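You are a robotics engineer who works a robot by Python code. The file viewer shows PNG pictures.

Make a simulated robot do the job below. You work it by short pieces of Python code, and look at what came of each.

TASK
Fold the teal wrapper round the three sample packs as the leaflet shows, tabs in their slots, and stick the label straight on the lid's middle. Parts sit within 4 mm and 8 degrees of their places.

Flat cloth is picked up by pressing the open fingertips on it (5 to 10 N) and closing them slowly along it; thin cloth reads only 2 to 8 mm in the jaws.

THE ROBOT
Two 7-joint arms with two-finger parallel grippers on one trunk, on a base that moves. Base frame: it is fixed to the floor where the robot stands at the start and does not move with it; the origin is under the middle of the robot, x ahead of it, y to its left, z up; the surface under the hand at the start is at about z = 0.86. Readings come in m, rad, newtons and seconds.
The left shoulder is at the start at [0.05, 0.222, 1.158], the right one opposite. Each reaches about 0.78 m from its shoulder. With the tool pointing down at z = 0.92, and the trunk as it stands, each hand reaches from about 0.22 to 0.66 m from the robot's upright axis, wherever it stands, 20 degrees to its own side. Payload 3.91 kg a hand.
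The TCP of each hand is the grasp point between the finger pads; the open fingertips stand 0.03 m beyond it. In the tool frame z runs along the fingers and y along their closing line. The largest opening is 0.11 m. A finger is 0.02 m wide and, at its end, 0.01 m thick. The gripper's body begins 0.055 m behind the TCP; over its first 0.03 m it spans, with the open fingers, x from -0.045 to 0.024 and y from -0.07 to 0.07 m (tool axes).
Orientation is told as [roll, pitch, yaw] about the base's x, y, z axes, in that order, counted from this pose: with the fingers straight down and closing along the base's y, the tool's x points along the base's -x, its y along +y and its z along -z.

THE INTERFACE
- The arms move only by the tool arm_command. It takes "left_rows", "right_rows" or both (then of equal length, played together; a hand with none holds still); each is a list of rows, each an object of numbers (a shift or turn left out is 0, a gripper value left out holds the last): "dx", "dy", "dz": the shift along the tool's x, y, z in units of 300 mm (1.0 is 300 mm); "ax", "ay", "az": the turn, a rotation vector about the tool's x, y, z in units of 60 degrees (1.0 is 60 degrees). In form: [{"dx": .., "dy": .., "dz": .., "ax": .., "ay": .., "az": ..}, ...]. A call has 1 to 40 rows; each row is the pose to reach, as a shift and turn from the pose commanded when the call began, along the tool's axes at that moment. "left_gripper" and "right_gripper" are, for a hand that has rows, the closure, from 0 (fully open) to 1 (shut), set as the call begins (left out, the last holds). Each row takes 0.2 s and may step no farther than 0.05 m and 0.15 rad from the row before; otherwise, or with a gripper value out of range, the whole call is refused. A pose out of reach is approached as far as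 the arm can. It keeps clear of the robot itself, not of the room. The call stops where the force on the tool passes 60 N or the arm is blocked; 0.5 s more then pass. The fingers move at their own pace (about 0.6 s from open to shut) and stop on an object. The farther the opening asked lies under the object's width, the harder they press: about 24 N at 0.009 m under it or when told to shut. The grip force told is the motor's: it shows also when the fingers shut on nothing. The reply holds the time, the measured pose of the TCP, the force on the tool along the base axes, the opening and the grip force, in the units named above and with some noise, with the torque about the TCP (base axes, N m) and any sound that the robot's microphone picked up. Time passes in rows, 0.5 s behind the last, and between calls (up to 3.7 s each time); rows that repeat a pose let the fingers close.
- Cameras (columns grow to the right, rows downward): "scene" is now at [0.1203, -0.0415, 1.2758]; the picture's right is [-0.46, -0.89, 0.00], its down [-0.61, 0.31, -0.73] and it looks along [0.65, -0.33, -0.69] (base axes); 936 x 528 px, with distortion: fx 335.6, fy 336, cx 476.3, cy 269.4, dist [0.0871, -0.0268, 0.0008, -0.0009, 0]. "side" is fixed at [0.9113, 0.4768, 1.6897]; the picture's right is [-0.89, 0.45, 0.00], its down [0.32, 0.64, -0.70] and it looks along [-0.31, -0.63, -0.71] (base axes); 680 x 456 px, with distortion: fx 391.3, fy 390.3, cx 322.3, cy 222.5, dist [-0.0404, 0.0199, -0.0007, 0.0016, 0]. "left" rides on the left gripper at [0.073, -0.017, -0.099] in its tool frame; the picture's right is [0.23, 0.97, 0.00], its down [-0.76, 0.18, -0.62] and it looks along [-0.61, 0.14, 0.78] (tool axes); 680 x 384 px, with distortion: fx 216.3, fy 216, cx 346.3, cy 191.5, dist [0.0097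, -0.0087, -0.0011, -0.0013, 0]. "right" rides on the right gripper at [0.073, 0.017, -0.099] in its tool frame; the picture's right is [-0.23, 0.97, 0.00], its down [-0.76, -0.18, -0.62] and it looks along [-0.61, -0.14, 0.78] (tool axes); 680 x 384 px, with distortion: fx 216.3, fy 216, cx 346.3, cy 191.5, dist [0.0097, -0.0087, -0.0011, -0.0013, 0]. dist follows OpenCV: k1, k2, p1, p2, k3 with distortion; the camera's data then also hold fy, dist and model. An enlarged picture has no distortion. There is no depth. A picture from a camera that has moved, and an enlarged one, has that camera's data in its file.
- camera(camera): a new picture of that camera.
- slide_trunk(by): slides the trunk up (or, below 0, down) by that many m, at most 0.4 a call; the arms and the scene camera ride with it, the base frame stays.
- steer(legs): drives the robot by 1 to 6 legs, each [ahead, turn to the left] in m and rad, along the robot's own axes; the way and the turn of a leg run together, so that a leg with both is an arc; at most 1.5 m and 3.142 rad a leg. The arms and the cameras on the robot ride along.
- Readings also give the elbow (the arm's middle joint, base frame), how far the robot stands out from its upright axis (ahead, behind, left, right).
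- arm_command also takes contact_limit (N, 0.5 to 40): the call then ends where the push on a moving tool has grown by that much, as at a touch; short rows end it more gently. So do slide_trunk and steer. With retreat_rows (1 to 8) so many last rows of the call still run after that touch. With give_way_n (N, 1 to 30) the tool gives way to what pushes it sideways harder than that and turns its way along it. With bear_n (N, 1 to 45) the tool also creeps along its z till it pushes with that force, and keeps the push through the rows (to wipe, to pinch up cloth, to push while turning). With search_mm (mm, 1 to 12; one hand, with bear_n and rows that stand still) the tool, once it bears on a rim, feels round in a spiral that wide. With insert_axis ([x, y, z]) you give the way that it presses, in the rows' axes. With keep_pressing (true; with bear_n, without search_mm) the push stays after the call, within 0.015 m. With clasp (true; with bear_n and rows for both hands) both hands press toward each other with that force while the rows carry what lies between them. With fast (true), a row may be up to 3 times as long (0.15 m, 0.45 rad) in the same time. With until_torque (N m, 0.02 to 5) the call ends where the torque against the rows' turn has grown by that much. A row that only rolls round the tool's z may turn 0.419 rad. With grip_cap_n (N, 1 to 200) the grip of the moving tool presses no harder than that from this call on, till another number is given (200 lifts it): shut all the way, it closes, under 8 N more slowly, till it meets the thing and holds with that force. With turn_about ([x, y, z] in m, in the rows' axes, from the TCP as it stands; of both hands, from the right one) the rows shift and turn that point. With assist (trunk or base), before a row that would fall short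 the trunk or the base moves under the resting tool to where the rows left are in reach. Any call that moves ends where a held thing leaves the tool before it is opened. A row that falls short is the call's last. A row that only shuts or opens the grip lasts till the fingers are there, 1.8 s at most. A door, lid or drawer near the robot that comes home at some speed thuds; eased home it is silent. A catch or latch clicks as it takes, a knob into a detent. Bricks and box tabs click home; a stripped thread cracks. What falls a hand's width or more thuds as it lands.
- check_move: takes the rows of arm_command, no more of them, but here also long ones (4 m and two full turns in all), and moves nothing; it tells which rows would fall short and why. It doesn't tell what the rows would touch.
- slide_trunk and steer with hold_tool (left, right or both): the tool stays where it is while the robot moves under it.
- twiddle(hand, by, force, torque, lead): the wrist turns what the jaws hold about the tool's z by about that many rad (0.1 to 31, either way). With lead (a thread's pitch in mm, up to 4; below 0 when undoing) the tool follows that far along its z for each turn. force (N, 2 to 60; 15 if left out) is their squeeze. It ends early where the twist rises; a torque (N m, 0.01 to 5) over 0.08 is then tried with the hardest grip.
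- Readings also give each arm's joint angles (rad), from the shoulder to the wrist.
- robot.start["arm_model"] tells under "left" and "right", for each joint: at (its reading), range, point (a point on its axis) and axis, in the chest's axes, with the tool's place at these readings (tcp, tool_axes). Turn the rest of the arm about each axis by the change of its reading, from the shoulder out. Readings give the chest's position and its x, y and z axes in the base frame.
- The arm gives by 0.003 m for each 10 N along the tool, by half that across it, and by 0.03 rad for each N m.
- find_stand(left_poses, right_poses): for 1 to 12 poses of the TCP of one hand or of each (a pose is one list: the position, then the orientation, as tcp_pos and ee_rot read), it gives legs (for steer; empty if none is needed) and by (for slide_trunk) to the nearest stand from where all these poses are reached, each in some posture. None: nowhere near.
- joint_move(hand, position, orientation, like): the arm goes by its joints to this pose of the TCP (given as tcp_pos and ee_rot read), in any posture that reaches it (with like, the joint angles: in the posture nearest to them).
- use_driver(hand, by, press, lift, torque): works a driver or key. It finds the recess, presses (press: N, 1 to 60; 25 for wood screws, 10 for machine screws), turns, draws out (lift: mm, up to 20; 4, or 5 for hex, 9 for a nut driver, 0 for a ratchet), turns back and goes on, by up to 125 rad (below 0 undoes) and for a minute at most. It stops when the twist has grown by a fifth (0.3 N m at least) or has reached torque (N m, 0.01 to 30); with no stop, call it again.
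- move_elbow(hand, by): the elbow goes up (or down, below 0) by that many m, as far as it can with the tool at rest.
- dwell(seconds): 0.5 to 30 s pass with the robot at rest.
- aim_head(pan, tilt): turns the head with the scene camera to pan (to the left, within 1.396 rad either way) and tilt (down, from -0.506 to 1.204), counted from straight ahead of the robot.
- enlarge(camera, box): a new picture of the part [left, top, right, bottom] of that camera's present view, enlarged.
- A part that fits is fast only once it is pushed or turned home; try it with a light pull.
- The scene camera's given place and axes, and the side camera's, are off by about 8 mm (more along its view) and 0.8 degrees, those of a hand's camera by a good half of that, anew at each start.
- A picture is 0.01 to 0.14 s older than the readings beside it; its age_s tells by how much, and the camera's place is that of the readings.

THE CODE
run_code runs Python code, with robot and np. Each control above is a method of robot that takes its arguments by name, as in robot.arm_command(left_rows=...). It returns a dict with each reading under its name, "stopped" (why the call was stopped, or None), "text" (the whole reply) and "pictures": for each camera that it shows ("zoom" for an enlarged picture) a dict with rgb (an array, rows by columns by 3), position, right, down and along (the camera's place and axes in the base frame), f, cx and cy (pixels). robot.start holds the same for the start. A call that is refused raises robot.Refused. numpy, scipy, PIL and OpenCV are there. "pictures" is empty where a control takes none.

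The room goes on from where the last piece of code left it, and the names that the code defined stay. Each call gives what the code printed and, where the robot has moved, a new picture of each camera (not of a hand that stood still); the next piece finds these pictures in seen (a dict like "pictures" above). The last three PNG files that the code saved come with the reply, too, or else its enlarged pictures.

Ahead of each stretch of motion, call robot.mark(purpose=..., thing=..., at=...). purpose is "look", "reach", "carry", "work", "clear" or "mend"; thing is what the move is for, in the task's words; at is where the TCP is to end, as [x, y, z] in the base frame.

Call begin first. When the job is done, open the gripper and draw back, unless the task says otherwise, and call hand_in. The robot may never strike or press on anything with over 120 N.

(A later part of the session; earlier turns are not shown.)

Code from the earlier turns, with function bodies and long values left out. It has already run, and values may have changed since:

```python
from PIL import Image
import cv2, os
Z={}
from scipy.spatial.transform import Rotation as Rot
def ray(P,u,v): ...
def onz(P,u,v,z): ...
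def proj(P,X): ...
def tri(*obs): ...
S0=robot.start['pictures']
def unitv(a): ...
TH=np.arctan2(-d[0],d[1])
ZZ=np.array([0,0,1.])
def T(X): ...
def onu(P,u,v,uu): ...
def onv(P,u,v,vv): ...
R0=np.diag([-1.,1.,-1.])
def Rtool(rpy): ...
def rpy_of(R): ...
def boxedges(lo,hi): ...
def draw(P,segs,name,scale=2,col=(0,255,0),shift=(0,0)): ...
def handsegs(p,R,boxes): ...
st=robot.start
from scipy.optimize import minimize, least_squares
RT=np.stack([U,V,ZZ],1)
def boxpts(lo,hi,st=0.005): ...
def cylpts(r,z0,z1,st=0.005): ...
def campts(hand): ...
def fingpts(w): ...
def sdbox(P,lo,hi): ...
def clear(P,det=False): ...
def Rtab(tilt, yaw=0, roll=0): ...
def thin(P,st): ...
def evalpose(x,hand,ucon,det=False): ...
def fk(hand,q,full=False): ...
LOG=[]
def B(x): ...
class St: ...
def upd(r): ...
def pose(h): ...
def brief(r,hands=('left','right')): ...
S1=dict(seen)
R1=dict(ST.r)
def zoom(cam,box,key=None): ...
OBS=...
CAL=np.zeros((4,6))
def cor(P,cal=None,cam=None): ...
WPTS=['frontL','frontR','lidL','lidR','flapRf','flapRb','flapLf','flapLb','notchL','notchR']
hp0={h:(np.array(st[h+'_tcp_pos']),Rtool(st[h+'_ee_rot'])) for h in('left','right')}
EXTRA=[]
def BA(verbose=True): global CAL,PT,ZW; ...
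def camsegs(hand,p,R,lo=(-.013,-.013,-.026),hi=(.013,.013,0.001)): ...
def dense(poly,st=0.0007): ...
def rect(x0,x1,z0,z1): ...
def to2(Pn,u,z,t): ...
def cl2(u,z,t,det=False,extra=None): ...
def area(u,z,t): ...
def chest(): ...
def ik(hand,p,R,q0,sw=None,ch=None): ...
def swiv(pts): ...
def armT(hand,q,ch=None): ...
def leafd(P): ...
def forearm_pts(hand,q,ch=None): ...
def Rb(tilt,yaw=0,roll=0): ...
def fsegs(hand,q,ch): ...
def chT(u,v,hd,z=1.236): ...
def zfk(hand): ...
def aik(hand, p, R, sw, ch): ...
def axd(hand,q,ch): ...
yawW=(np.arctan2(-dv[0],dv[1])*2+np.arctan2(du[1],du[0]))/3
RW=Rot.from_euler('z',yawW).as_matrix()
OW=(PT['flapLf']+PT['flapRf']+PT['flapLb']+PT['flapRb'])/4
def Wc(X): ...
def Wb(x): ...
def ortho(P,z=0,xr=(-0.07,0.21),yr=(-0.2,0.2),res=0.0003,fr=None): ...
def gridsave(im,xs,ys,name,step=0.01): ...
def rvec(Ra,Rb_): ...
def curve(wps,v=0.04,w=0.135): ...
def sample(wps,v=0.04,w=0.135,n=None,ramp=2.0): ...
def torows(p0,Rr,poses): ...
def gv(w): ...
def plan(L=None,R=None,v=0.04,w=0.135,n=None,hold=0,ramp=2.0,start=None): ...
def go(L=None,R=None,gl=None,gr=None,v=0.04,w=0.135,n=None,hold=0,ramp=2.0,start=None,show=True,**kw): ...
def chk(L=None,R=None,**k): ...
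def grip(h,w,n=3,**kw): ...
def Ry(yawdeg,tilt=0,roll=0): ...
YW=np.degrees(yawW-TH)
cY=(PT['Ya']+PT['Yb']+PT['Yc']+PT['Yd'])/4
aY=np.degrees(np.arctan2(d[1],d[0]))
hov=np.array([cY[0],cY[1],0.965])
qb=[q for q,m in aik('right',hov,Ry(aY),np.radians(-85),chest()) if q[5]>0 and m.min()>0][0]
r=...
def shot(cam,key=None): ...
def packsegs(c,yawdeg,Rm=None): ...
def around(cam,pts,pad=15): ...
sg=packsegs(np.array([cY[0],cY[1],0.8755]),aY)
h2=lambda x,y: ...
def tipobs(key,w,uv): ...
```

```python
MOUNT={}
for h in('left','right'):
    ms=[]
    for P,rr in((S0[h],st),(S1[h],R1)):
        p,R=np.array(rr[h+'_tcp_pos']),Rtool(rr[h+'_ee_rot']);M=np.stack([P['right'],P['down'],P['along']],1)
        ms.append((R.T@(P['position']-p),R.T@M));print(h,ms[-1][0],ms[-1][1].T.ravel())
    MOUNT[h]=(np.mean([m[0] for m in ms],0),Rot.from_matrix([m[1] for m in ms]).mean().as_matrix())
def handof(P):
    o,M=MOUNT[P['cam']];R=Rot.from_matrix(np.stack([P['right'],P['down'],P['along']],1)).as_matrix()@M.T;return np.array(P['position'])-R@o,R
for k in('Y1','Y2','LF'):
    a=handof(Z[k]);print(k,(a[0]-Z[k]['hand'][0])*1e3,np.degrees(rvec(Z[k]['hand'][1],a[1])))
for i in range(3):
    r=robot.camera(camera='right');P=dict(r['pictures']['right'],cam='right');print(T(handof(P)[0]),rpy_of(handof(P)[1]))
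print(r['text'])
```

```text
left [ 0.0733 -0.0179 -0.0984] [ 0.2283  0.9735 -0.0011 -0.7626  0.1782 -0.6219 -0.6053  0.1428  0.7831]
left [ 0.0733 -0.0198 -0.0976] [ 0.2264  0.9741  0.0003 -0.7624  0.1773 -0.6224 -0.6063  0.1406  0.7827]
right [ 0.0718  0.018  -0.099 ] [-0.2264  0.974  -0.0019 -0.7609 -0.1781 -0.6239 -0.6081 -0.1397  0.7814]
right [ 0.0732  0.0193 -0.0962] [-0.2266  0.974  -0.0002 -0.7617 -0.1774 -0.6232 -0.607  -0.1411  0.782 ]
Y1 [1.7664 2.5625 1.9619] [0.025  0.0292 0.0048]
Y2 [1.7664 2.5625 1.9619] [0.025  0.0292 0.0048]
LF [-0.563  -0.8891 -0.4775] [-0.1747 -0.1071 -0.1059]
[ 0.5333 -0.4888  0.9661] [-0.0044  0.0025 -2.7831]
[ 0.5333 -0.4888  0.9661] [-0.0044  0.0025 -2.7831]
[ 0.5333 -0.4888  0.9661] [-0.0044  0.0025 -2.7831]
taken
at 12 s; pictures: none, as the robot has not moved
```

```python
for h,s in(('left',-1),('right',1)):
    a=unitv([-0.6065,-0.1412*s,0.7823]);r_=unitv(np.cross(ZZ,a))*-1
    MOUNT[h]=(np.array([0.073,0.017*s,-0.099]),np.stack([r_,np.cross(a,r_),a],1));print(MOUNT[h][1].T)
print(S1['left']['position'],Z['LF']['position'],S1['left']['along'],Z['LF']['along'],S1['scene']['position'],seen['scene']['position'])
for k in('Y1','LF'):
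    a=handof(Z[k]);print(k,(a[0]-Z[k]['hand'][0])*1e3,np.degrees(rvec(Z[k]['hand'][1],a[1])));Z[k]['hand']=a
for h,k in(('left','L0'),('right','R0')):
    a=handof(Z[k]);print(k,(a[0]-hp0[h][0])*1e3,np.degrees(rvec(hp0[h][1],a[1])));hp0[h]=a
EXTRA[:]=[tipobs('Y1',0.11,[h2(1177,423),h2(1173,572),h2(238,620),h2(305,742)]),tipobs('LF',0.11,[(534,180),(508,228),(167,98),(168,155)])]
BA(True);print([g(None,None,CAL) for g in EXTRA])
```

```text
[[ 0.2267  0.974  -0.    ]
 [-0.762   0.1774 -0.6228]
 [-0.6066  0.1412  0.7824]]
[[-0.2267  0.974  -0.    ]
 [-0.762  -0.1774 -0.6228]
 [-0.6066 -0.1412  0.7824]]
[ 0.3801 -0.3404  1.3157] [ 0.3797 -0.3402  1.316 ] [ 0.5352 -0.3195 -0.782 ] [ 0.5352 -0.32   -0.7818] [ 0.2387 -0.1871  1.3542] [ 0.2386 -0.1868  1.3555]
Y1 [1.7736 0.6674 0.6672] [-0.0222 -0.0401 -0.0086]
LF [-2.0829 -1.907  -1.5275] [-0.1831 -0.0545 -0.1404]
L0 [-0.4826 -0.7323 -0.6492] [-0.043   0.0792 -0.0932]
R0 [1.4245 1.2274 0.1531] [-0.0901 -0.1066 -0.0192]
code20:62: RuntimeWarning: invalid value encountered in sqrt
  sd_=np.sqrt(np.diag(np.linalg.inv(s.jac.T@s.jac)))
cost 79.92218611086983 429 zw 0.859958042104376 0.0006811145036347017 [ 0.0226 -0.0632  0.0251  0.0455]
[[ -2.1732   7.9711  14.515  -19.8706  -2.7471   8.3423]
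 [ -1.0986  -4.9333   3.8549  -1.4199   1.9834  -1.4568]
 [  0.6849  -0.1402  -2.472   -5.9007  -2.6693 -10.2143]
 [  0.9362  -1.2577  10.0971  11.821    2.3263  -0.8254]]
[[0.7832 0.8489 0.5478 1.528  1.3839 1.0092]
 [1.7898 1.5034 2.2894 1.3008 1.4543 1.6975]
 [0.2651 0.3253 0.4476 1.6905 1.3828 1.3334]
 [0.2374 0.2972 0.4219 1.4276 1.0966 1.0858]]
Oa [0.8348 0.4235 0.8889] [1.6 1.1 1.2]
Ob [0.8324 0.3689 0.8885] [1.5 1.1 1.2]
Ob0 [0.8327 0.3697 0.8603] [1.5 1.1 1.3]
Ra [ 0.8222 -0.0613  0.8888] [1.2 1.  1.2]
Ra0 [ 0.8277 -0.0619  0.8565] [3.2 1.9 2.6]
Rb [ 0.792  -0.1072  0.8896] [1.2 1.1 1.2]
Rb0 [ 0.7965 -0.1071  0.8581] [2.9 2.  2.6]
Rc [0.6075 0.8752 1.747 ] [nan nan nan]
Rd [ 0.8596 -0.1505  0.8891] [1.2 1.2 1.2]
Ya [ 0.5796 -0.4808  0.8875] [0.4 0.6 0.9]
Yb [ 0.5403 -0.4434  0.8881] [0.4 0.5 0.8]
Yb0 [ 0.541  -0.4438  0.8588] [0.4 0.5 0.9]
Yc [ 0.5256 -0.5381  0.8881] [0.5 0.6 0.9]
Yd [ 0.4858 -0.5007  0.8883] [0.5 0.5 0.8]
Yd0 [ 0.485  -0.5002  0.8601] [0.5 2.1 1.8]
chBR [0.8426 0.1981 0.9858] [1.3 0.9 1. ]
fBL [0.8425 0.3346 0.9984] [1.4 1.  1. ]
fBR [0.8428 0.2131 0.998 ] [1.3 0.8 0.9]
fTL [0.8426 0.3342 1.0373] [1.4 1.  1. ]
fTR [0.8419 0.2138 1.0392] [1.3 0.8 0.9]
flapLb [ 0.5635 -0.0053  0.8598] [0.6 0.5 0.8]
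flapLf [0.5079 0.0023 0.8602] [0.6 0.5 0.8]
flapRb [ 0.5101 -0.3792  0.86  ] [0.4 0.4 0.7]
flapRf [ 0.455  -0.3713  0.8598] [0.4 0.4 0.7]
frontL [ 0.4677 -0.0955  0.8598] [0.5 0.5 0.8]
frontR [ 0.4433 -0.2657  0.8601] [0.4 0.5 0.8]
ftFR [0.8276 0.2354 0.8614] [1.4 1.  1.3]
lBL [ 0.6242 -0.4024  0.933 ] [0.7 1.2 1.2]
lBR [ 0.6241 -0.4522  0.933 ] [0.6 1.4 1.2]
lTL [ 0.7042 -0.403   0.9344] [0.9 1.5 1.3]
lTR [ 0.7032 -0.4515  0.9345] [0.8 1.5 1.2]
leafTR [0.6338 0.1722 1.1209] [0.8 0.6 0.7]
lidL [ 0.715  -0.1306  0.8599] [0.7 0.6 0.8]
lidR [ 0.6906 -0.3017  0.86  ] [0.6 0.7 0.8]
notchL [ 0.5612 -0.1084  0.8602] [0.6 0.5 0.8]
notchR [ 0.5362 -0.2798  0.8598] [0.5 0.5 0.8]
ybBR [0.7744 0.3127 0.9583] [1.3 1.  1. ]
ybFR [0.7159 0.3118 0.9555] [1.3 0.9 1. ]
wr {'frontL': [0.5, -0.8], 'frontR': [0.0, -0.1], 'lidL': [-0.5, 0.0], 'lidR': [-0.3, 0.1], 'flapRf': [0.6, -0.7], 'flapRb': [-1.0, -0.0], 'flapLf': [0.3, -0.4], 'flapLb': [-0.4, 0.3], 'notchL': [-0.3, 1.4], 'notchR': [1.4, 0.5]}
r1 {'frontL': [-0.1, -0.4], 'frontR': [-0.6, 0.0], 'lidL': [-0.1, 0.7], 'lidR': [-0.9, 0.4], 'flapRf': [0.3, -0.5], 'flapRb': [-0.2, -0.6], 'flapLf': [0.1, -0.5], 'notchL': [-0.0, -0.1], 'notchR': [0.7, 0.5]}
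S1a {'frontL': [0.6, 0.8], 'frontR': [-0.4, -0.3], 'lidL': [0.3, 0.1], 'lidR': [0.1, -0.1], 'flapRf': [-0.3, 0.6], 'flapRb': [0.4, -0.4], 'flapLf': [-0.5, 0.5], 'flapLb': [0.4, -0.2], 'notchL': [0.3, -0.2], 'notchR': [-0.5, -0.4], 'leafTR': [-0.2, 0.3]}
L1a {'lidL': [-1.1, -0.6], 'lidR': [0.2, -1.4], 'flapRf': [-0.6, 0.1], 'flapRb': [-0.1, -0.3], 'flapLf': [0.3, -0.1], 'flapLb': [0.2, 1.1], 'notchL': [1.8, 0.5], 'notchR': [0.1, 0.6]}
C1a {'frontL': [-0.3, -0.0], 'frontR': [-0.5, 1.0], 'lidL': [0.4, 0.4], 'lidR': [-0.3, -0.0], 'flapRf': [-0.6, 0.3], 'flapRb': [-1.0, 0.1], 'flapLf': [0.4, 0.2], 'flapLb': [0.7, -0.3], 'notchL': [1.1, -1.1], 'notchR': [-0.6, 0.4]}
R1a {'frontR': [-0.3, -0.3], 'lidL': [0.3, 0.6], 'lidR': [0.1, 1.0], 'flapRf': [-0.5, -0.7], 'flapRb': [0.1, 1.3], 'flapLb': [0.3, -0.1], 'notchL': [0.5, 0.8], 'notchR': [0.2, -1.0]}
lab {'lTL': [1.0, -0.9], 'lTR': [0.6, 0.3], 'lBR': [-0.9, -0.2], 'lBL': [0.7, -0.1], 'Ya': [-0.2, 0.1], 'Yb': [1.3, -0.2], 'Yc': [0.1, 0.4], 'Yd': [-0.9, 0.2], 'Yb0': [-1.3, -0.1], 'Yd0': [0.3, 0.0]}
C1b {'lTL': [-0.3, 3.4], 'lTR': [-0.0, -0.3], 'lBR': [0.3, -0.3], 'lBL': [-1.1, 0.0], 'Ya': [0.6, 0.3], 'Yb': [0.4, 0.2], 'Yc': [0.4, -0.1], 'Yd': [0.1, -0.9], 'Yb0': [-0.4, -0.8], 'Yd0': [-0.4, 0.2]}
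r2 {'lTL': [-0.4, 0.7], 'lTR': [1.1, 0.4], 'lBR': [-0.8, -0.5], 'lBL': [-0.1, -1.4], 'Ya': [-0.2, 0.9], 'Yb': [2.1, -0.0], 'Yc': [-0.6, 2.1], 'Yd': [-1.4, -0.9], 'Yb0': [0.4, -0.7]}
side {'lTL': [-1.0, -0.2], 'lTR': [-0.0, 0.2], 'lBR': [0.4, 0.2], 'lBL': [-0.3, 0.2], 'Ya': [0.9, -0.5], 'Yb': [-1.4, 0.1], 'Yc': [1.7, 0.0], 'Yd': [-0.3, 1.1], 'Ra': [-0.5, -0.2], 'Rb': [0.4, -0.7], 'Rc': [-0.0, 0.0], 'Rd': [0.3, 0.2]}
C1c {'Ra': [0.7, 0.8], 'Rb': [-0.4, -1.2], 'Rd': [-0.7, -0.4], 'Ra0': [-0.1, 0.0], 'Rb0': [-0.3, 0.0]}
c1 {'Ra': [-0.3, -0.7], 'Rb': [-0.4, 1.3], 'Rd': [0.5, 0.5], 'Ra0': [0.1, 0.0], 'Rb0': [0.3, 0.1], 'fBR': [0.7, 0.3], 'fTR': [-0.2, 0.4], 'leafTR': [-0.4, -1.8]}
L1c {'Oa': [-0.0, 0.1], 'Ob': [-0.0, 0.2], 'Ob0': [0.0, -0.2], 'chBR': [-0.1, 0.5], 'fBR': [0.3, 0.4], 'fBL': [-0.2, 0.7], 'ybBR': [0.0, -0.0], 'ftFR': [0.3, -1.9]}
L1b {'fTL': [0.2, -0.7], 'fTR': [0.1, 0.1]}
L1d {'ybFR': [-0.0, 0.3], 'leafTR': [-0.4, -0.8]}
s4 {'Oa': [0.1, 0.0], 'Ob': [0.2, 0.1], 'Ob0': [-0.3, -0.1], 'ybBR': [-0.1, -0.0], 'ybFR': [0.5, 0.2]}
s7 {'chBR': [0.5, 0.4], 'fBR': [0.2, 0.3], 'fBL': [0.7, 0.4], 'fTR': [-0.1, -0.3], 'fTL': [-0.3, -0.2], 'ftFR': [-1.9, -0.8]}
Y1 {'Ya': [0.0, -0.2], 'Yb': [-0.0, -0.3], 'Yc': [-0.3, -0.5], 'Yd': [-0.3, -0.1], 'Yb0': [0.2, 0.9]}
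Y2 {'flapRb': [0.1, 0.3], 'flapRf': [-0.1, -0.3]}
LF {'lidR': [-0.0, 0.0], 'lidL': [0.4, 0.7]}
ag1(0, 0.065, 0.03) [ 0.046  -2.1145]
ag2(0, 0.065, 0.03) [ 1.439  -1.6513]
ag1(-0.022, 0.055, -0.055) [-1.0219 -2.4227]
ag2(-0.022, 0.055, -0.055) [-1.4785 -0.4132]
sL0 [[-1.1, 0.8], [0.3, -0.3], [1.2, -0.6], [-0.2, -0.1]]
sR0 [[0.3, 0.8], [0.1, 0.2], [-0.3, -0.2], [-0.2, -0.4]]
sg3 [[-1.8, 0.0], [-0.8, 0.8], [0.4, 0.5], [3.0, 1.1]]
[array([-0.1649,  0.5427,  0.1921, -0.7896,  0.875 ,  0.549 ,  0.2551, -1.1821]), array([-0.6072,  0.2507,  0.1132, -1.469 ,  0.4956,  1.0173, -0.1924,  0.3614])]
at 12 s; pictures: none, as the robot has not moved
```

```python
del OBS['side']['Rc']
def pose(h):
    return handof(dict(robot.camera(camera=h)['pictures'][h],cam=h))
def setW():
    global RW,OW,YW,yawW,ZT
    dv=unitv((PT['frontL']-PT['frontR'])+(PT['lidL']-PT['lidR'])+(PT['flapLf']-PT['flapRf'])*2+(PT['flapLb']-PT['flapRb'])*2)
    yawW=np.arctan2(-dv[0],dv[1]);RW=Rot.from_euler('z',yawW).as_matrix();OW=(PT['flapLf']+PT['flapRf']+PT['flapLb']+PT['flapRb'])/4;OW[2]=ZW;YW=np.degrees(yawW-TH);ZT=ZW-0.002
setW();print(T(OW),YW)
cY=(PT['Ya']+PT['Yb']+PT['Yc']+PT['Yd'])/4;d=T(PT['Yc']+PT['Yd']-PT['Ya']-PT['Yb']);aY=np.degrees(np.arctan2(d[1],d[0]));print(T(cY),aY)
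gY=np.array([cY[0],cY[1],ZT+0.037])
r=go(R=[(gY,Ry(aY))],gr=0.075,v=0.025)
r=grip('right',0.049)
```

```text
[ 0.5091 -0.1884  0.86  ] -8.094044531955582
[ 0.5328 -0.4908  0.888 ] -133.43944442416088
t 13.4 stopped: None
right T [ 0.5317 -0.4915  0.895 ] rot [0.001, 0.0, -2.768] F [0.6, -0.1, 0.8] M [-0.01, -0.02, 0.03] w 0.0753 gf 0.0 elb [ 0.2594 -0.4949  1.178 ]
  > right joints allow a turn about the tool's z of: [3.665, -2.269]
  > stops so far: 1
  err mm [ 0.2 -1.1  0.4] deg [-0.06  0.02 -0.22] q [1.248, 0.969, -1.599, 1.367, -1.696, 1.248, -0.723]
t 14.8 stopped: None
right T [ 0.5318 -0.4912  0.895 ] rot [0.001, 0.0, -2.768] F [-0.9, 0.1, -0.7] M [0.04, 0.01, 0.02] w 0.049 gf 0.1 elb [ 0.2594 -0.4949  1.178 ]
  > right joints allow a turn about the tool's z of: [3.665, -2.269]
  > stops so far: 1
at 15 s; pictures: scene, right, side
```

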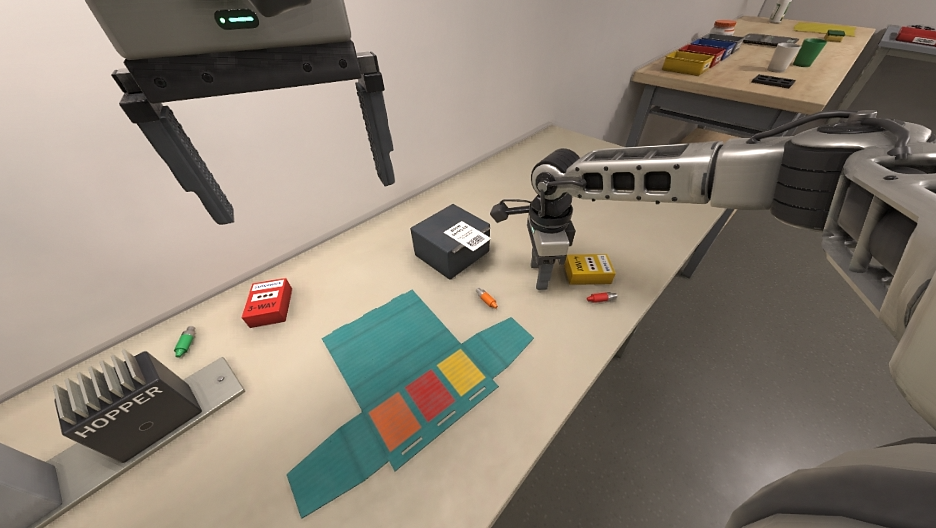

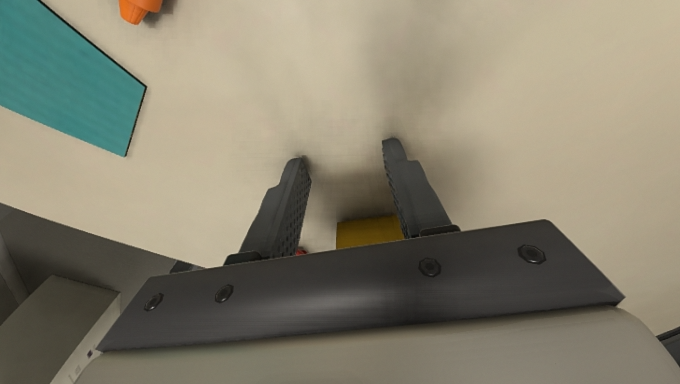

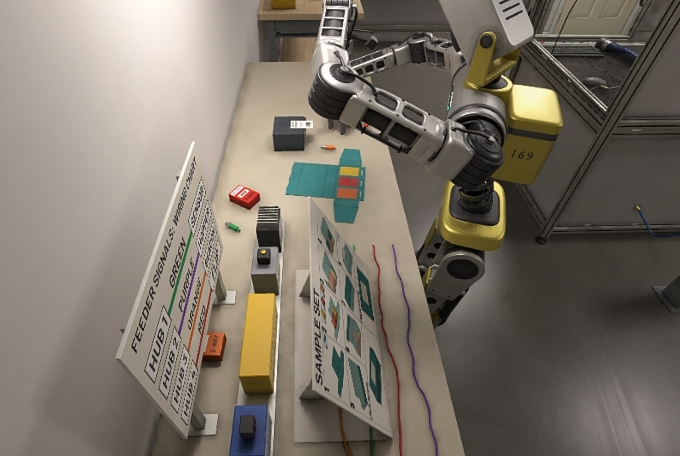

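```python
print(os.getcwd());print(sorted(os.listdir('.'))[-30:]);print(r['pictures'].keys());print(r['text']);print(LOG[-1]['text'])
zoom('scene',[490,190,660,320],'M1')
```

```text
/workdir/runs/start0
['.link', '.mark', '.new', '.shown', 'b1.png', 'b2.png', 'b3.png', 'g1.png', 'g2.png', 'g4.png', 'now.json', 'o1.png', 'pics', 'printed.txt', 'y1.png']
dict_keys([])
clock: 14.8
left_tcp_pos: [0.4466, -0.3789, 1.2183]
left_ee_rot: [-0.003, 0.0, -0.77]
left_wrist_force: [-0.3, -1.3, -0.1]
left_mean force: [0.14, 0.08, -0.04]
left_wrist_torque: [-0.02, -0.02, 0.02]
left_gripper_width: 0.11
left_gripper_force: 0.0
left_joint angles: [1.932, 0.117, -1.457, 1.435, -1.229, 1.765, -1.768]
left_elbow: [0.5808, -0.1306, 1.3463]
right_tcp_pos: [0.2749, -0.6697, 0.895]
right_ee_rot: [0.001, 0.0, -2.768]
right_wrist_force: [-0.9, 0.1, -0.7]
right_mean force: [-0.1, -0.01, -0.04]
right_wrist_torque: [0.04, 0.01, 0.02]
right_gripper_width: 0.049
right_gripper_force: 0.1
right_joint angles: [1.248, 0.967, -1.599, 1.367, -1.696, 1.248, -0.723]
right_elbow: [0.0264, -0.5581, 1.178]
right joints allow a turn about the tool's z of: [3.665, -2.269]
trunk travel left (down, up): [-0.48, 0.002]
robot x, y, heading: [0.1822, -0.0708, -0.773]
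stands out: [0.553, 0.293, 0.296, 0.515]
chest position: [0.1815, -0.0742, 1.2378]
chest axes: [[0.7171, -0.6969, 0.0], [0.6969, 0.7171, 0.0], [0.0, 0.0, 1.0]]
head pan, tilt: [-0.476, 0.756]
stops so far: 1
clock: 13.4
left_tcp_pos: [0.4465, -0.379, 1.2183]
left_ee_rot: [-0.003, 0.0, -0.77]
left_wrist_force: [0.0, -0.2, -0.1]
left_wrist_torque: [0.0, 0.0, -0.04]
left_gripper_width: 0.11
left_gripper_force: 0.0
left_joint angles: [1.932, 0.117, -1.457, 1.435, -1.229, 1.765, -1.768]
left_elbow: [0.5808, -0.1306, 1.3463]
right_tcp_pos: [0.2747, -0.6699, 0.895]
right_ee_rot: [0.001, 0.0, -2.768]
right_wrist_force: [0.6, -0.1, 0.8]
right_wrist_torque: [-0.01, -0.02, 0.03]
right_gripper_width: 0.0753
right_gripper_force: 0.0
right_joint angles: [1.248, 0.969, -1.599, 1.367, -1.696, 1.248, -0.723]
right_elbow: [0.0264, -0.5581, 1.178]
right joints allow a turn about the tool's z of: [3.665, -2.269]
trunk travel left (down, up): [-0.48, 0.002]
robot x, y, heading: [0.1822, -0.0708, -0.773]
stands out: [0.553, 0.293, 0.296, 0.515]
chest position: [0.1815, -0.0742, 1.2378]
chest axes: [[0.7171, -0.697, 0.0], [0.697, 0.7171, 0.0001], [0.0, 0.0, 1.0]]
head pan, tilt: [-0.476, 0.756]
stops so far: 1
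at 15 s; pictures: 052_zoom.png
```

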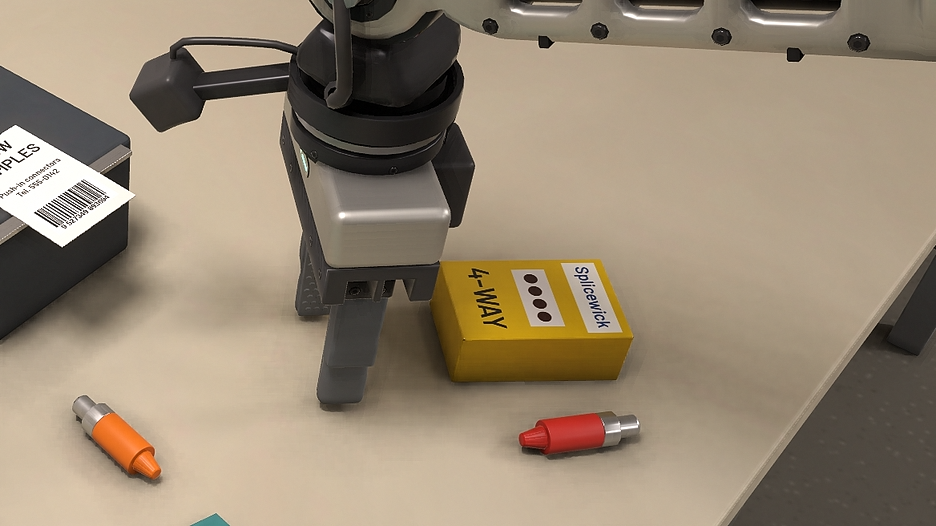

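```python
print(sorted(os.listdir('pics'))[-16:])
P=cor(Z['M1']);cs=[onz(P,u,v,0.888) for u,v in[(440,262),(463,339),(600,259),(634,336)]]
print([T(c) for c in cs]);cY2=np.mean(cs,0);d=T(cs[2]+cs[3]-cs[0]-cs[1]);aY2=np.degrees(np.arctan2(d[1],d[0]));print(T(cY2),aY2,np.linalg.norm(cY2-cY))
print('red conn',T(onz(P,520,438,0.866)),T(onz(P,638,424,0.866)),'before',T(onz(cor(Z['C1b']),761,436,0.866)),T(onz(cor(Z['C1b']),880,422,0.866)))
fs=[f for f in sorted(os.listdir('pics')) if 'right' in f and f.endswith('.png')][-3:];print(fs)
Image.fromarray(np.vstack([np.array(Image.open('pics/'+f).convert('RGB')) for f in fs])).save('seq.png')
```

```text
['046_right.json', '046_right.png', '048_right.json', '048_right.png', '049_right.json', '049_right.png', '051_left.json', '051_left.png', '051_right.json', '051_right.png', '051_scene.json', '051_scene.png', '051_side.json', '051_side.png', '052_zoom.json', '052_zoom.png']
[array([ 0.5148, -0.5574,  0.888 ]), array([ 0.4778, -0.5186,  0.888 ]), array([ 0.4581, -0.6127,  0.888 ]), array([ 0.4205, -0.5743,  0.888 ])]
[ 0.4678 -0.5657  0.888 ] -135.74259706327143 0.09924416189032578
red conn [ 0.4334 -0.5029  0.866 ] [ 0.3982 -0.5471  0.866 ] before [ 0.4334 -0.5032  0.866 ] [ 0.3979 -0.5476  0.866 ]
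['048_right.png', '049_right.png', '051_right.png']
at 15 s; pictures: seq.png
```

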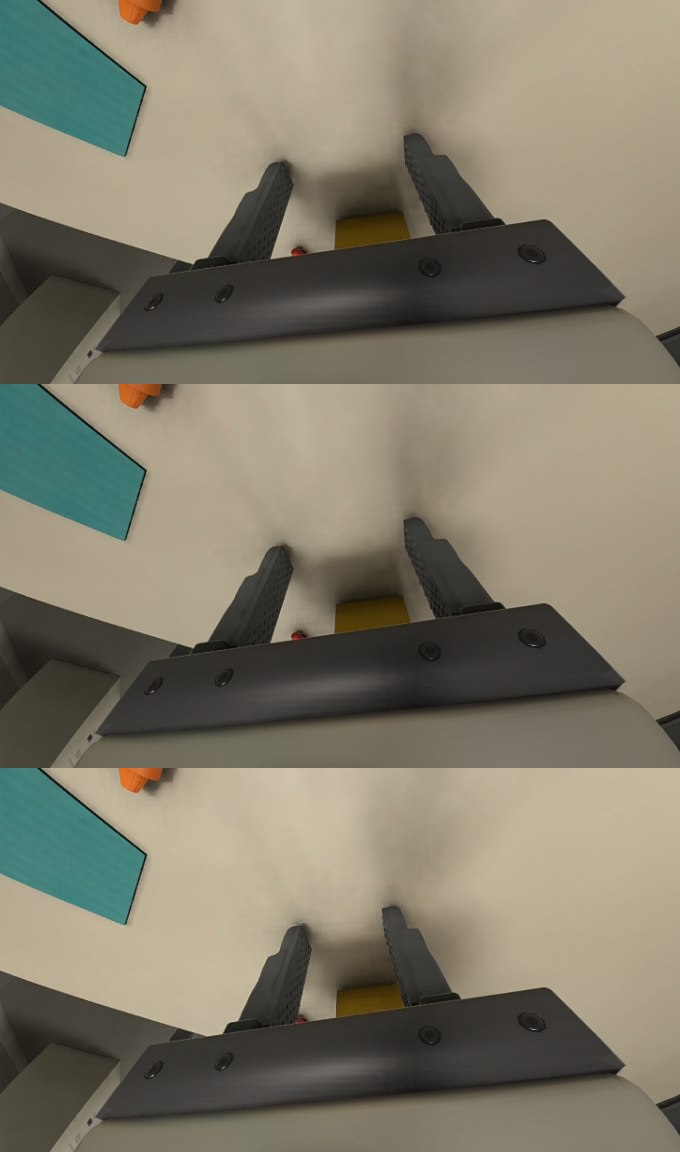

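```python
gY=np.array([cY2[0],cY2[1],ZT+0.037]);dY=B([np.cos(np.radians(aY2)),np.sin(np.radians(aY2)),0])
robot.mark(purpose='mend',thing='yellow sample pack',at=list(gY))
r=go(R=[(gY-dY*0.065+[0,0,0.003],Ry(aY2)),(gY,Ry(aY2))],gr=0.072,v=0.022,ramp=2.5)
sg=packsegs(np.array([cY2[0],cY2[1],ZT+0.015]),aY2)
zoom('right',[230,60,470,260],'Y3');draw(cor(Z['Y3']),sg,'y1.png')
```

```text
t 16.7 stopped: None
right T [ 0.4668 -0.5651  0.8937] rot [0.001, 0.0, -2.799] F [0.3, 0.6, -0.5] M [-0.01, -0.01, 0.0] w 0.0719 gf 0.1 elb [ 0.2055 -0.509   1.1888]
  > right joints allow a turn about the tool's z of: [3.84, -2.094]
  > stops so far: 1
  err mm [-0.1  0.7 -1.6] deg [-0.08  0.01  0.27] q [1.223, 1.157, -1.609, 1.339, -1.628, 1.19, -0.918]
at 17 s; pictures: scene, right, side, y1.png
```

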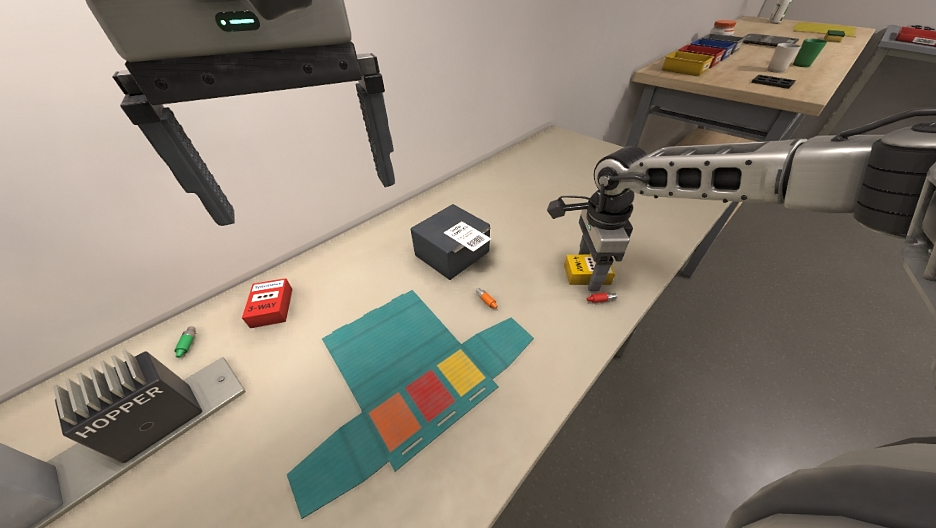

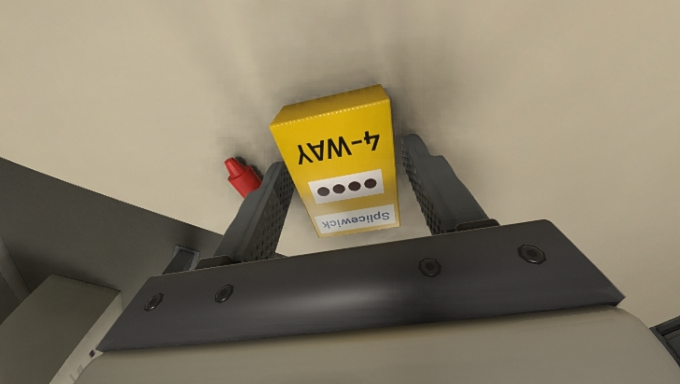

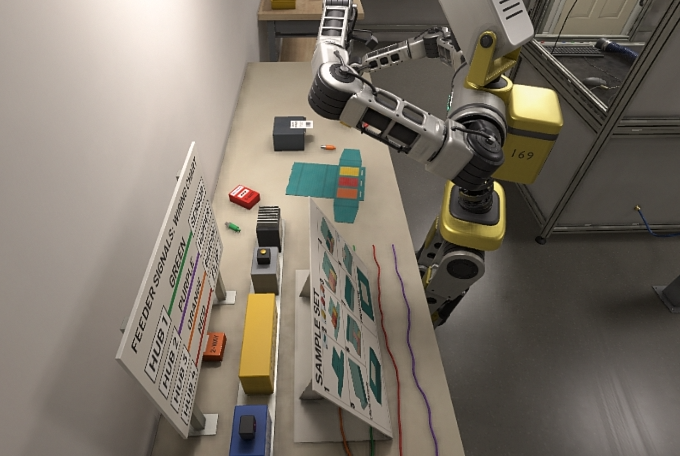

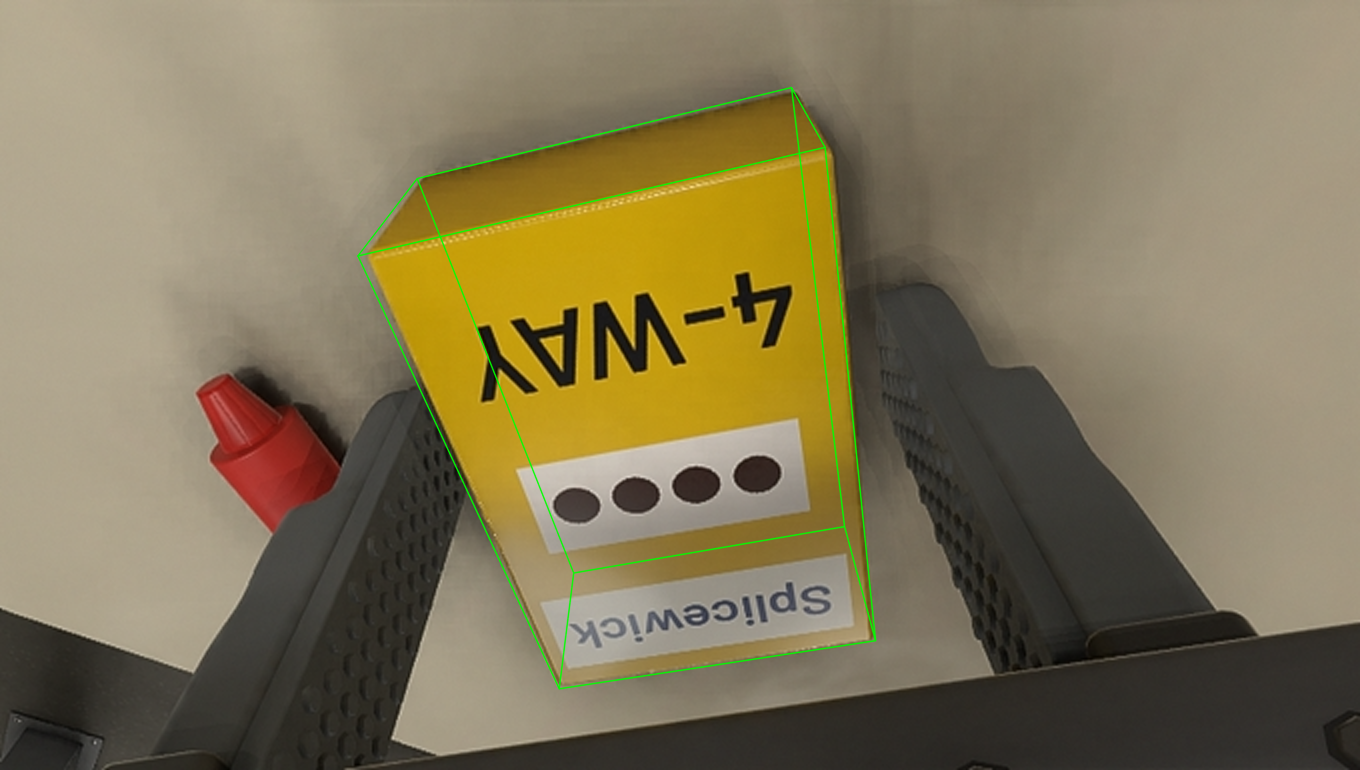

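```python
robot.mark(purpose='carry',thing='yellow sample pack',at=list(Wb([0,-0.0565,0.036])))
r=grip('right',0.049,n=2)
if r['right_gripper_force']>4:
    p0,R_=pose('right');c,C=chest()
    pl=c+C@np.array([0.40,0.22,0]);pl[2]=1.218
    hv=Wb([0,-0.0575,0.052])
    Rr=[(p0+[0,0,0.035]+(hv-p0)*0.04,Ry(aY2+3)),((p0+hv)/2+[0,0,0.05],Ry((aY2+YW)/2)),(hv+[0,0,0.02]+(p0-hv)*0.05,Ry(YW-6)),(hv,Ry(YW))]
    r=go(L=[(pl,Ry(-9))],R=Rr,v=0.035)
    zoom('right',[200,0,480,260],'Y4')
```

```text
t 17.5 stopped: None
right T [ 0.4668 -0.565   0.8938] rot [0.0, 0.002, -2.799] F [-0.5, 0.1, 0.0] M [0.06, -0.02, -0.01] w 0.054 gf 12.4 elb [ 0.2055 -0.509   1.1888]
  > right joints allow a turn about the tool's z of: [3.84, -2.094]
  > stops so far: 1
t 22.0 stopped: None
left T [0.6477 0.088  1.2188] rot [-0.003, 0.008, -0.594] F [0.6, 0.0, 0.2] M [-0.02, 0.01, -0.01] w 0.11 gf 0.0 elb [0.5631 0.3514 1.3148]
right T [ 0.5007 -0.2458  0.912 ] rot [-0.001, -0.001, -0.58] F [-0.3, 0.7, -0.4] M [-0.07, 0.02, -0.03] w 0.054 gf 12.7 elb [ 0.3232 -0.4642  1.1751]
  > left joints allow a turn about the tool's z of: [1.047, -5.236]
  > right joints allow a turn about the tool's z of: [5.411, -1.047]
  > stops so far: 1
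  err mm [ 0.9 -0.2 -0.7] deg [-0.05  0.37 -0.1 ] q [1.957, 0.892, -1.492, 1.826, -1.223, 1.869, -1.97]
  err mm [0.3 0.4 0.7] deg [-0.21 -0.08 -0.23] q [1.3, 0.721, -1.731, 1.96, -1.897, 1.344, -2.039]
at 22 s; pictures: scene, right, left, side, 069_zoom.png
```

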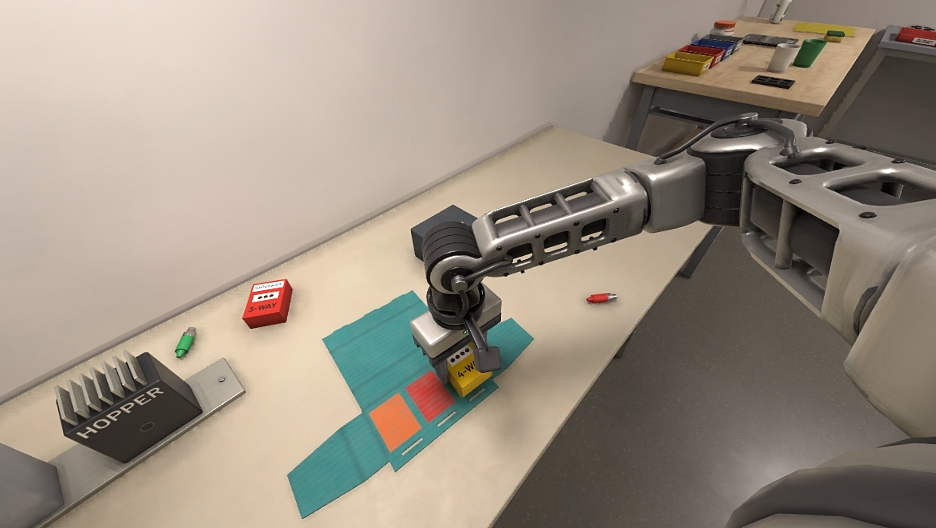

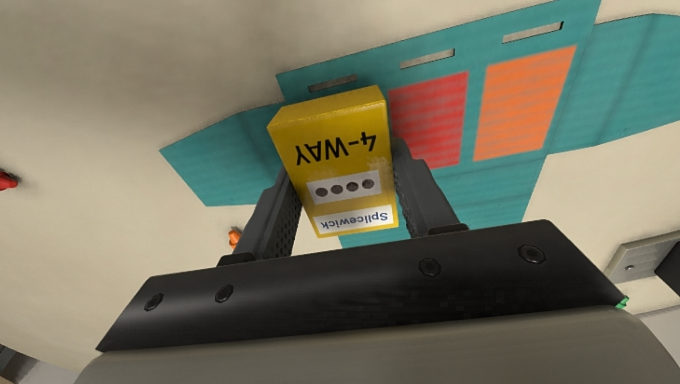

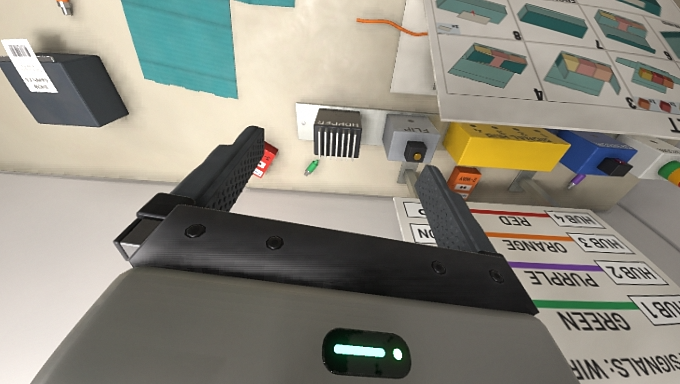

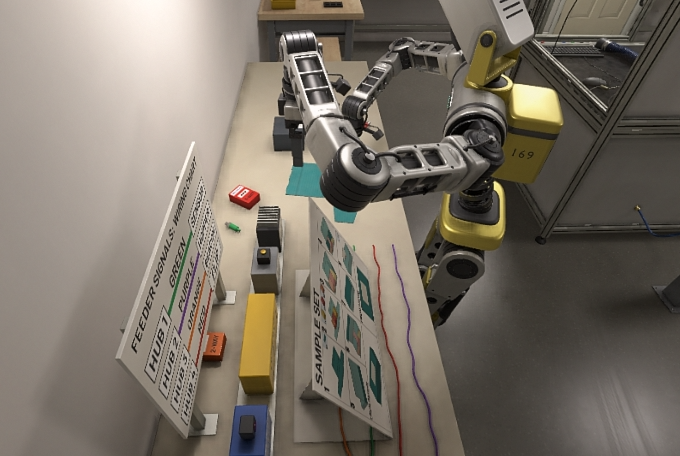

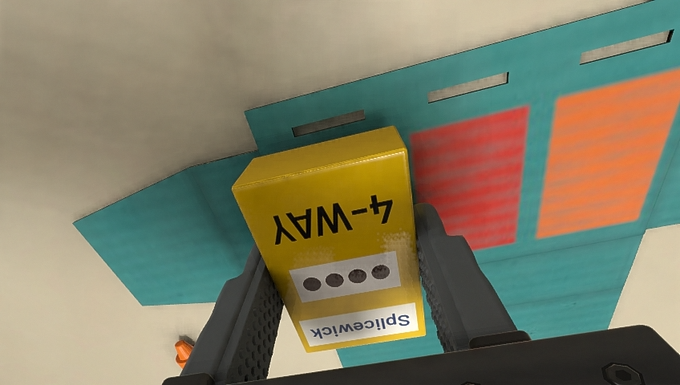

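```python
PC={'a':(-.04,.0275,.015),'b':(-.04,-.0275,.015),'c':(.04,.0275,.015),'d':(.04,-.0275,.015)}
PC.update({k+'0':(v[0],v[1],-.015) for k,v in list(PC.items())})
def fitpack(obs,c0,Rm0,sig=(0.02,0.02,0.02,0.3,0.3,0.3)):
    def f(x):
        Rm=Rm0@Rot.from_rotvec(x[3:]).as_matrix();c=c0+Rm0@x[:3]
        return np.concatenate([(proj(cor(Z[k]),(np.array([PC[n] for n in o])*[.99,.985,.98])@Rm.T+c)-np.array(list(o.values()))).ravel() for k,o in obs.items()]+[x/np.array(sig)])
    s=least_squares(f,np.zeros(6),x_scale=[.001]*3+[.02]*3);print('res',s.fun[:-6].round(1))
    return c0+Rm0@s.x[:3],Rm0@Rot.from_rotvec(s.x[3:]).as_matrix()
WM=dict(frontL=(-.0543,.0866),frontR=(-.0543,-.0866),lidL=(.1962,.0866),lidR=(.1962,-.0866),flapRf=(-.028,-.1893),flapRb=(.028,-.1893),flapLf=(-.028,.1893),flapLb=(.028,.1893),notchL=(.04,.0866),notchR=(.04,-.0866))
def wsegs():
    ol=[WM['frontL'],WM['frontR'],(-.04,-.0866),(-.04,-.1195),WM['flapRf'],WM['flapRb'],(.04,-.1195),WM['notchR'],WM['lidR'],WM['lidL'],WM['notchL'],(.04,.1195),WM['flapLb'],WM['flapLf'],(-.04,.1195),(-.04,.0866)]
    s=list(zip(ol,ol[1:]+ol[:1]))
    for y in(-.055,0,.055):
        q=rect(-.0448,-.0408,y-.015,y+.015);s+=list(zip(q,q[1:]+q[:1]))
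    s+=[((.0426,-.0866),(.0426,.0866))]
    return [(Wb([*a,0]),Wb([*b,0])) for a,b in s]
def inW(c,Rm): return (Wc(c)*1e3).round(1),np.degrees(Rot.from_matrix(RW.T@Rm).as_rotvec()).round(1)
ph,Rh=pose('right')
c,Rm=fitpack({'Y4':dict(a=(407,148),b=(231,188),c=(427,335),d=(307,352),a0=(394,125),b0=(253,158))},ph+[0,0,-0.0205],Rh@R0,sig=(.01,.001,.002,.01,.05,.01))
print('pack in W',inW(c,Rm),'in hand',Rh.T@(c-ph)*1e3)
for n,uv in dict(frontR=(245,111),flapRf=(73,222),flapRb=(142,306),notchL=(645,230)).items(): print(n,(Wc(onz(cor(Z['Y4']),*uv,ZW))[:2]-WM[n])*1e3)
draw(cor(Z['Y4']),wsegs()+packsegs(c,0,Rm),'y1.png')
zoom('left',[385,110,580,240],'L2a')
```

```text
res [-0.3 -0.2 -0.2  0.1 -0.4 -0.6 -0.   0.4  0.8 -0.4  0.1  0.7]
pack in W (array([  0.7, -57.2,  32.4]), array([-0.2,  0. , -0.6])) in hand [-0.4264 -0.0541 20.3143]
frontR [1.1121 0.7733]
flapRf [0.8638 0.0609]
flapRb [ 1.8423 -1.0456]
notchL [1.9541 0.1457]
at 22 s; pictures: y1.png
```

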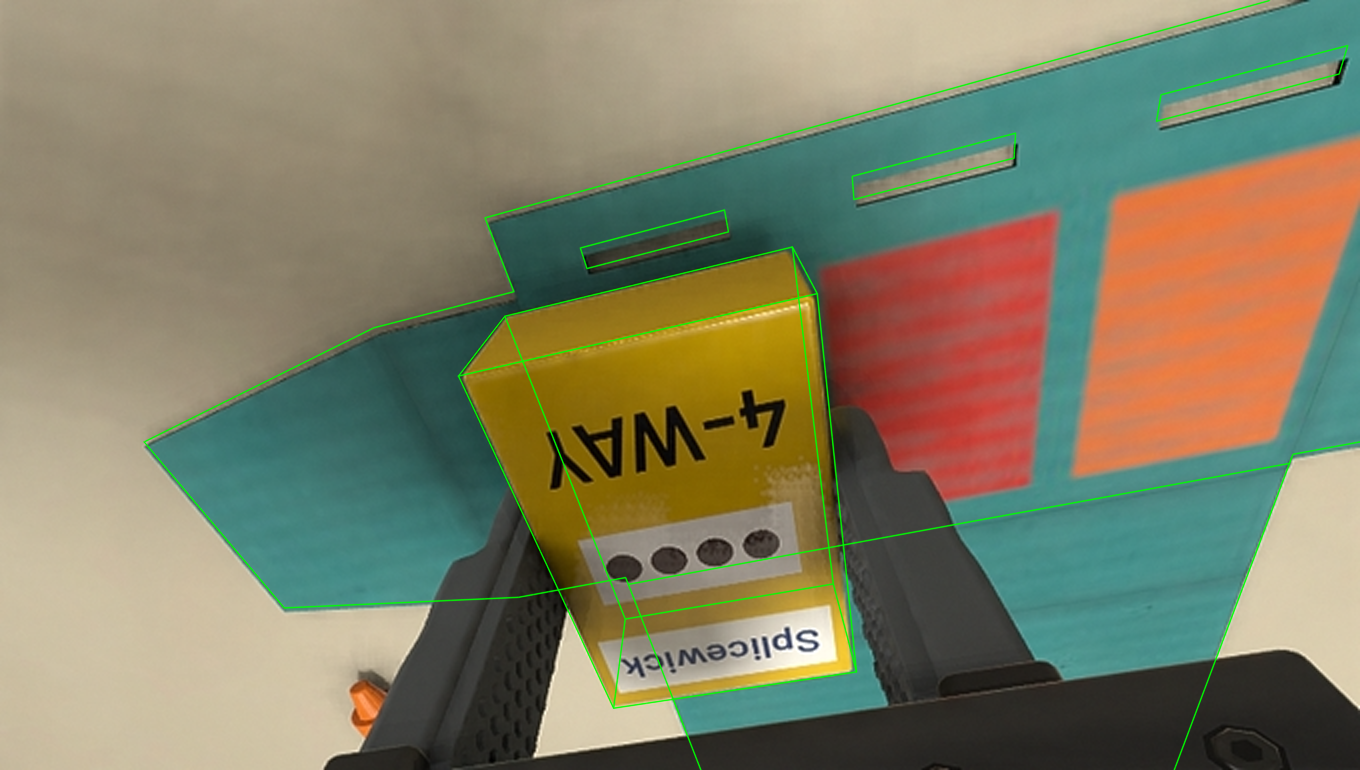

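```python
OBS['Y4']=dict(frontR=(245,111),flapRf=(73,222),flapRb=(142,306),notchL=(645,230))
BA(False);setW();print(T(OW),YW,CAL*1e3)
off=np.mean([(Wc(onz(cor(Z['Y4']),*uv,ZW))[:2]-WM[n]) for n,uv in OBS['Y4'].items()],0);print(off*1e3)
ph,Rh=pose('right')
c,Rm=fitpack({'Y4':dict(a=(407,148),b=(231,188),c=(427,335),d=(307,352),a0=(394,125),b0=(253,158))},ph+[0,0,-0.0205],Rh@R0,sig=(.01,.001,.002,.01,.05,.01))
def handfor(ct,Rt,c,Rm,ph,Rh):
    D=Rt@Rm.T;return ct+D@(ph-c),D@Rh
tp,tR=handfor(Wb([0.0002+off[0],-0.057+off[1],0.0150]),RW,c,Rm,ph,Rh)
r=go(R=[(tp+[0,0,0.005],tR),(tp-[0,0,0.0015],tR)],v=0.007,contact_limit=3)
```

```text
[ 0.5094 -0.1885  0.8603] -8.102654708906684 [[ -2.3479   7.8842  14.6088 -19.5362  -2.4292   8.4362]
 [ -0.7967  -4.8714   4.1412  -1.1386   1.5526  -0.8592]
 [  0.7652  -0.2619  -2.5857  -6.784   -3.0956 -10.2769]
 [  0.8812  -1.38     9.9576  11.0892   2.4325  -0.7333]]
[1.0432 0.1396]
res [-0.3 -0.2 -0.2  0.1 -0.4 -0.6 -0.   0.4  0.8 -0.4  0.2  0.7]
t 23.6 stopped: stopped in row 5 (right hand): the force on the tool changed by as much as was asked; the commanded pose now lies on the row's line, as far along as the tool got
right T [ 0.5013 -0.2463  0.896 ] rot [-0.002, 0.001, -0.57] F [-0.4, -0.1, 0.8] M [0.08, 0.01, 0.0] w 0.054 gf 12.7 elb [ 0.3238 -0.4617  1.1642]
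  > right joints allow a turn about the tool's z of: [5.585, -1.047]
  > stops so far: 1
  > stopped in row 5 (right hand): the force on the tool changed by as much as was asked; the commanded pose now lies on the row's line, as far along as the tool got
  err mm [-1.6 -0.7  1.8] deg [ 0.    0.03 -0.1 ] q [1.271, 0.709, -1.747, 1.929, -1.927, 1.312, -2.054]
at 24 s; pictures: scene, right, side
```

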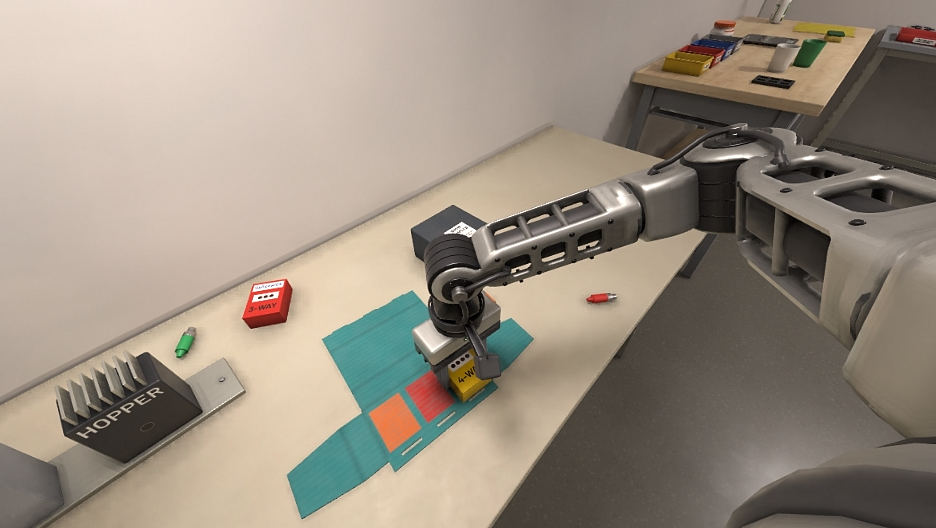

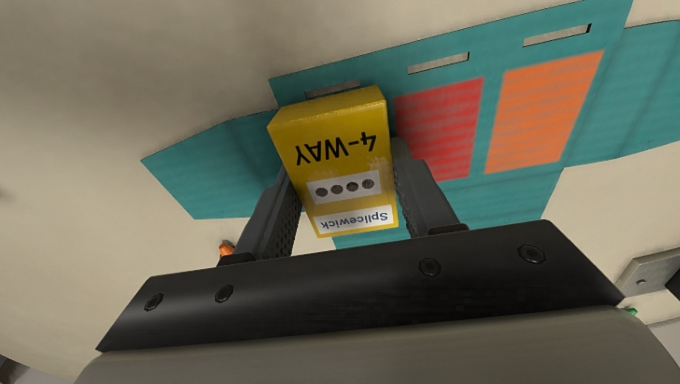

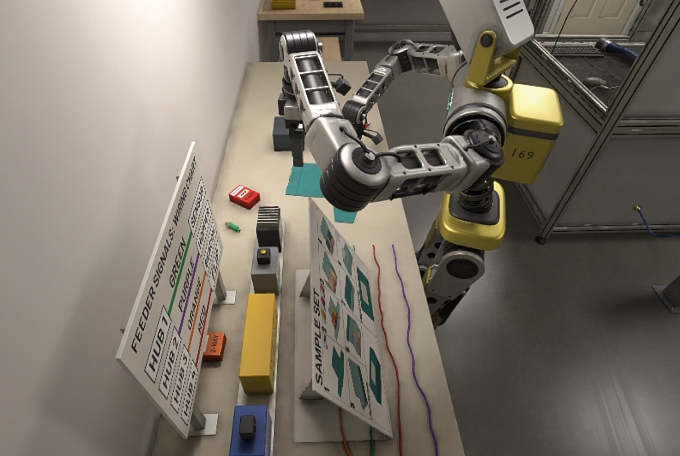

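```python
zoom('right',[240,0,620,215],'Y5')
im,xs,ys=ortho(Z['Y5'],xr=(-0.065,0.05),yr=(-0.13,0.1),res=0.0002);gridsave(im,xs,ys,'o1.png',0.005)
ph2,Rh2=pose('right');D=Rh2@Rh.T;print(inW(ph2+D@(c-ph),D@Rm))
```

```text
(array([ -0.3, -57.8,  15.3]), array([-0. ,  0. , -0.1]))
at 24 s; pictures: o1.png
```

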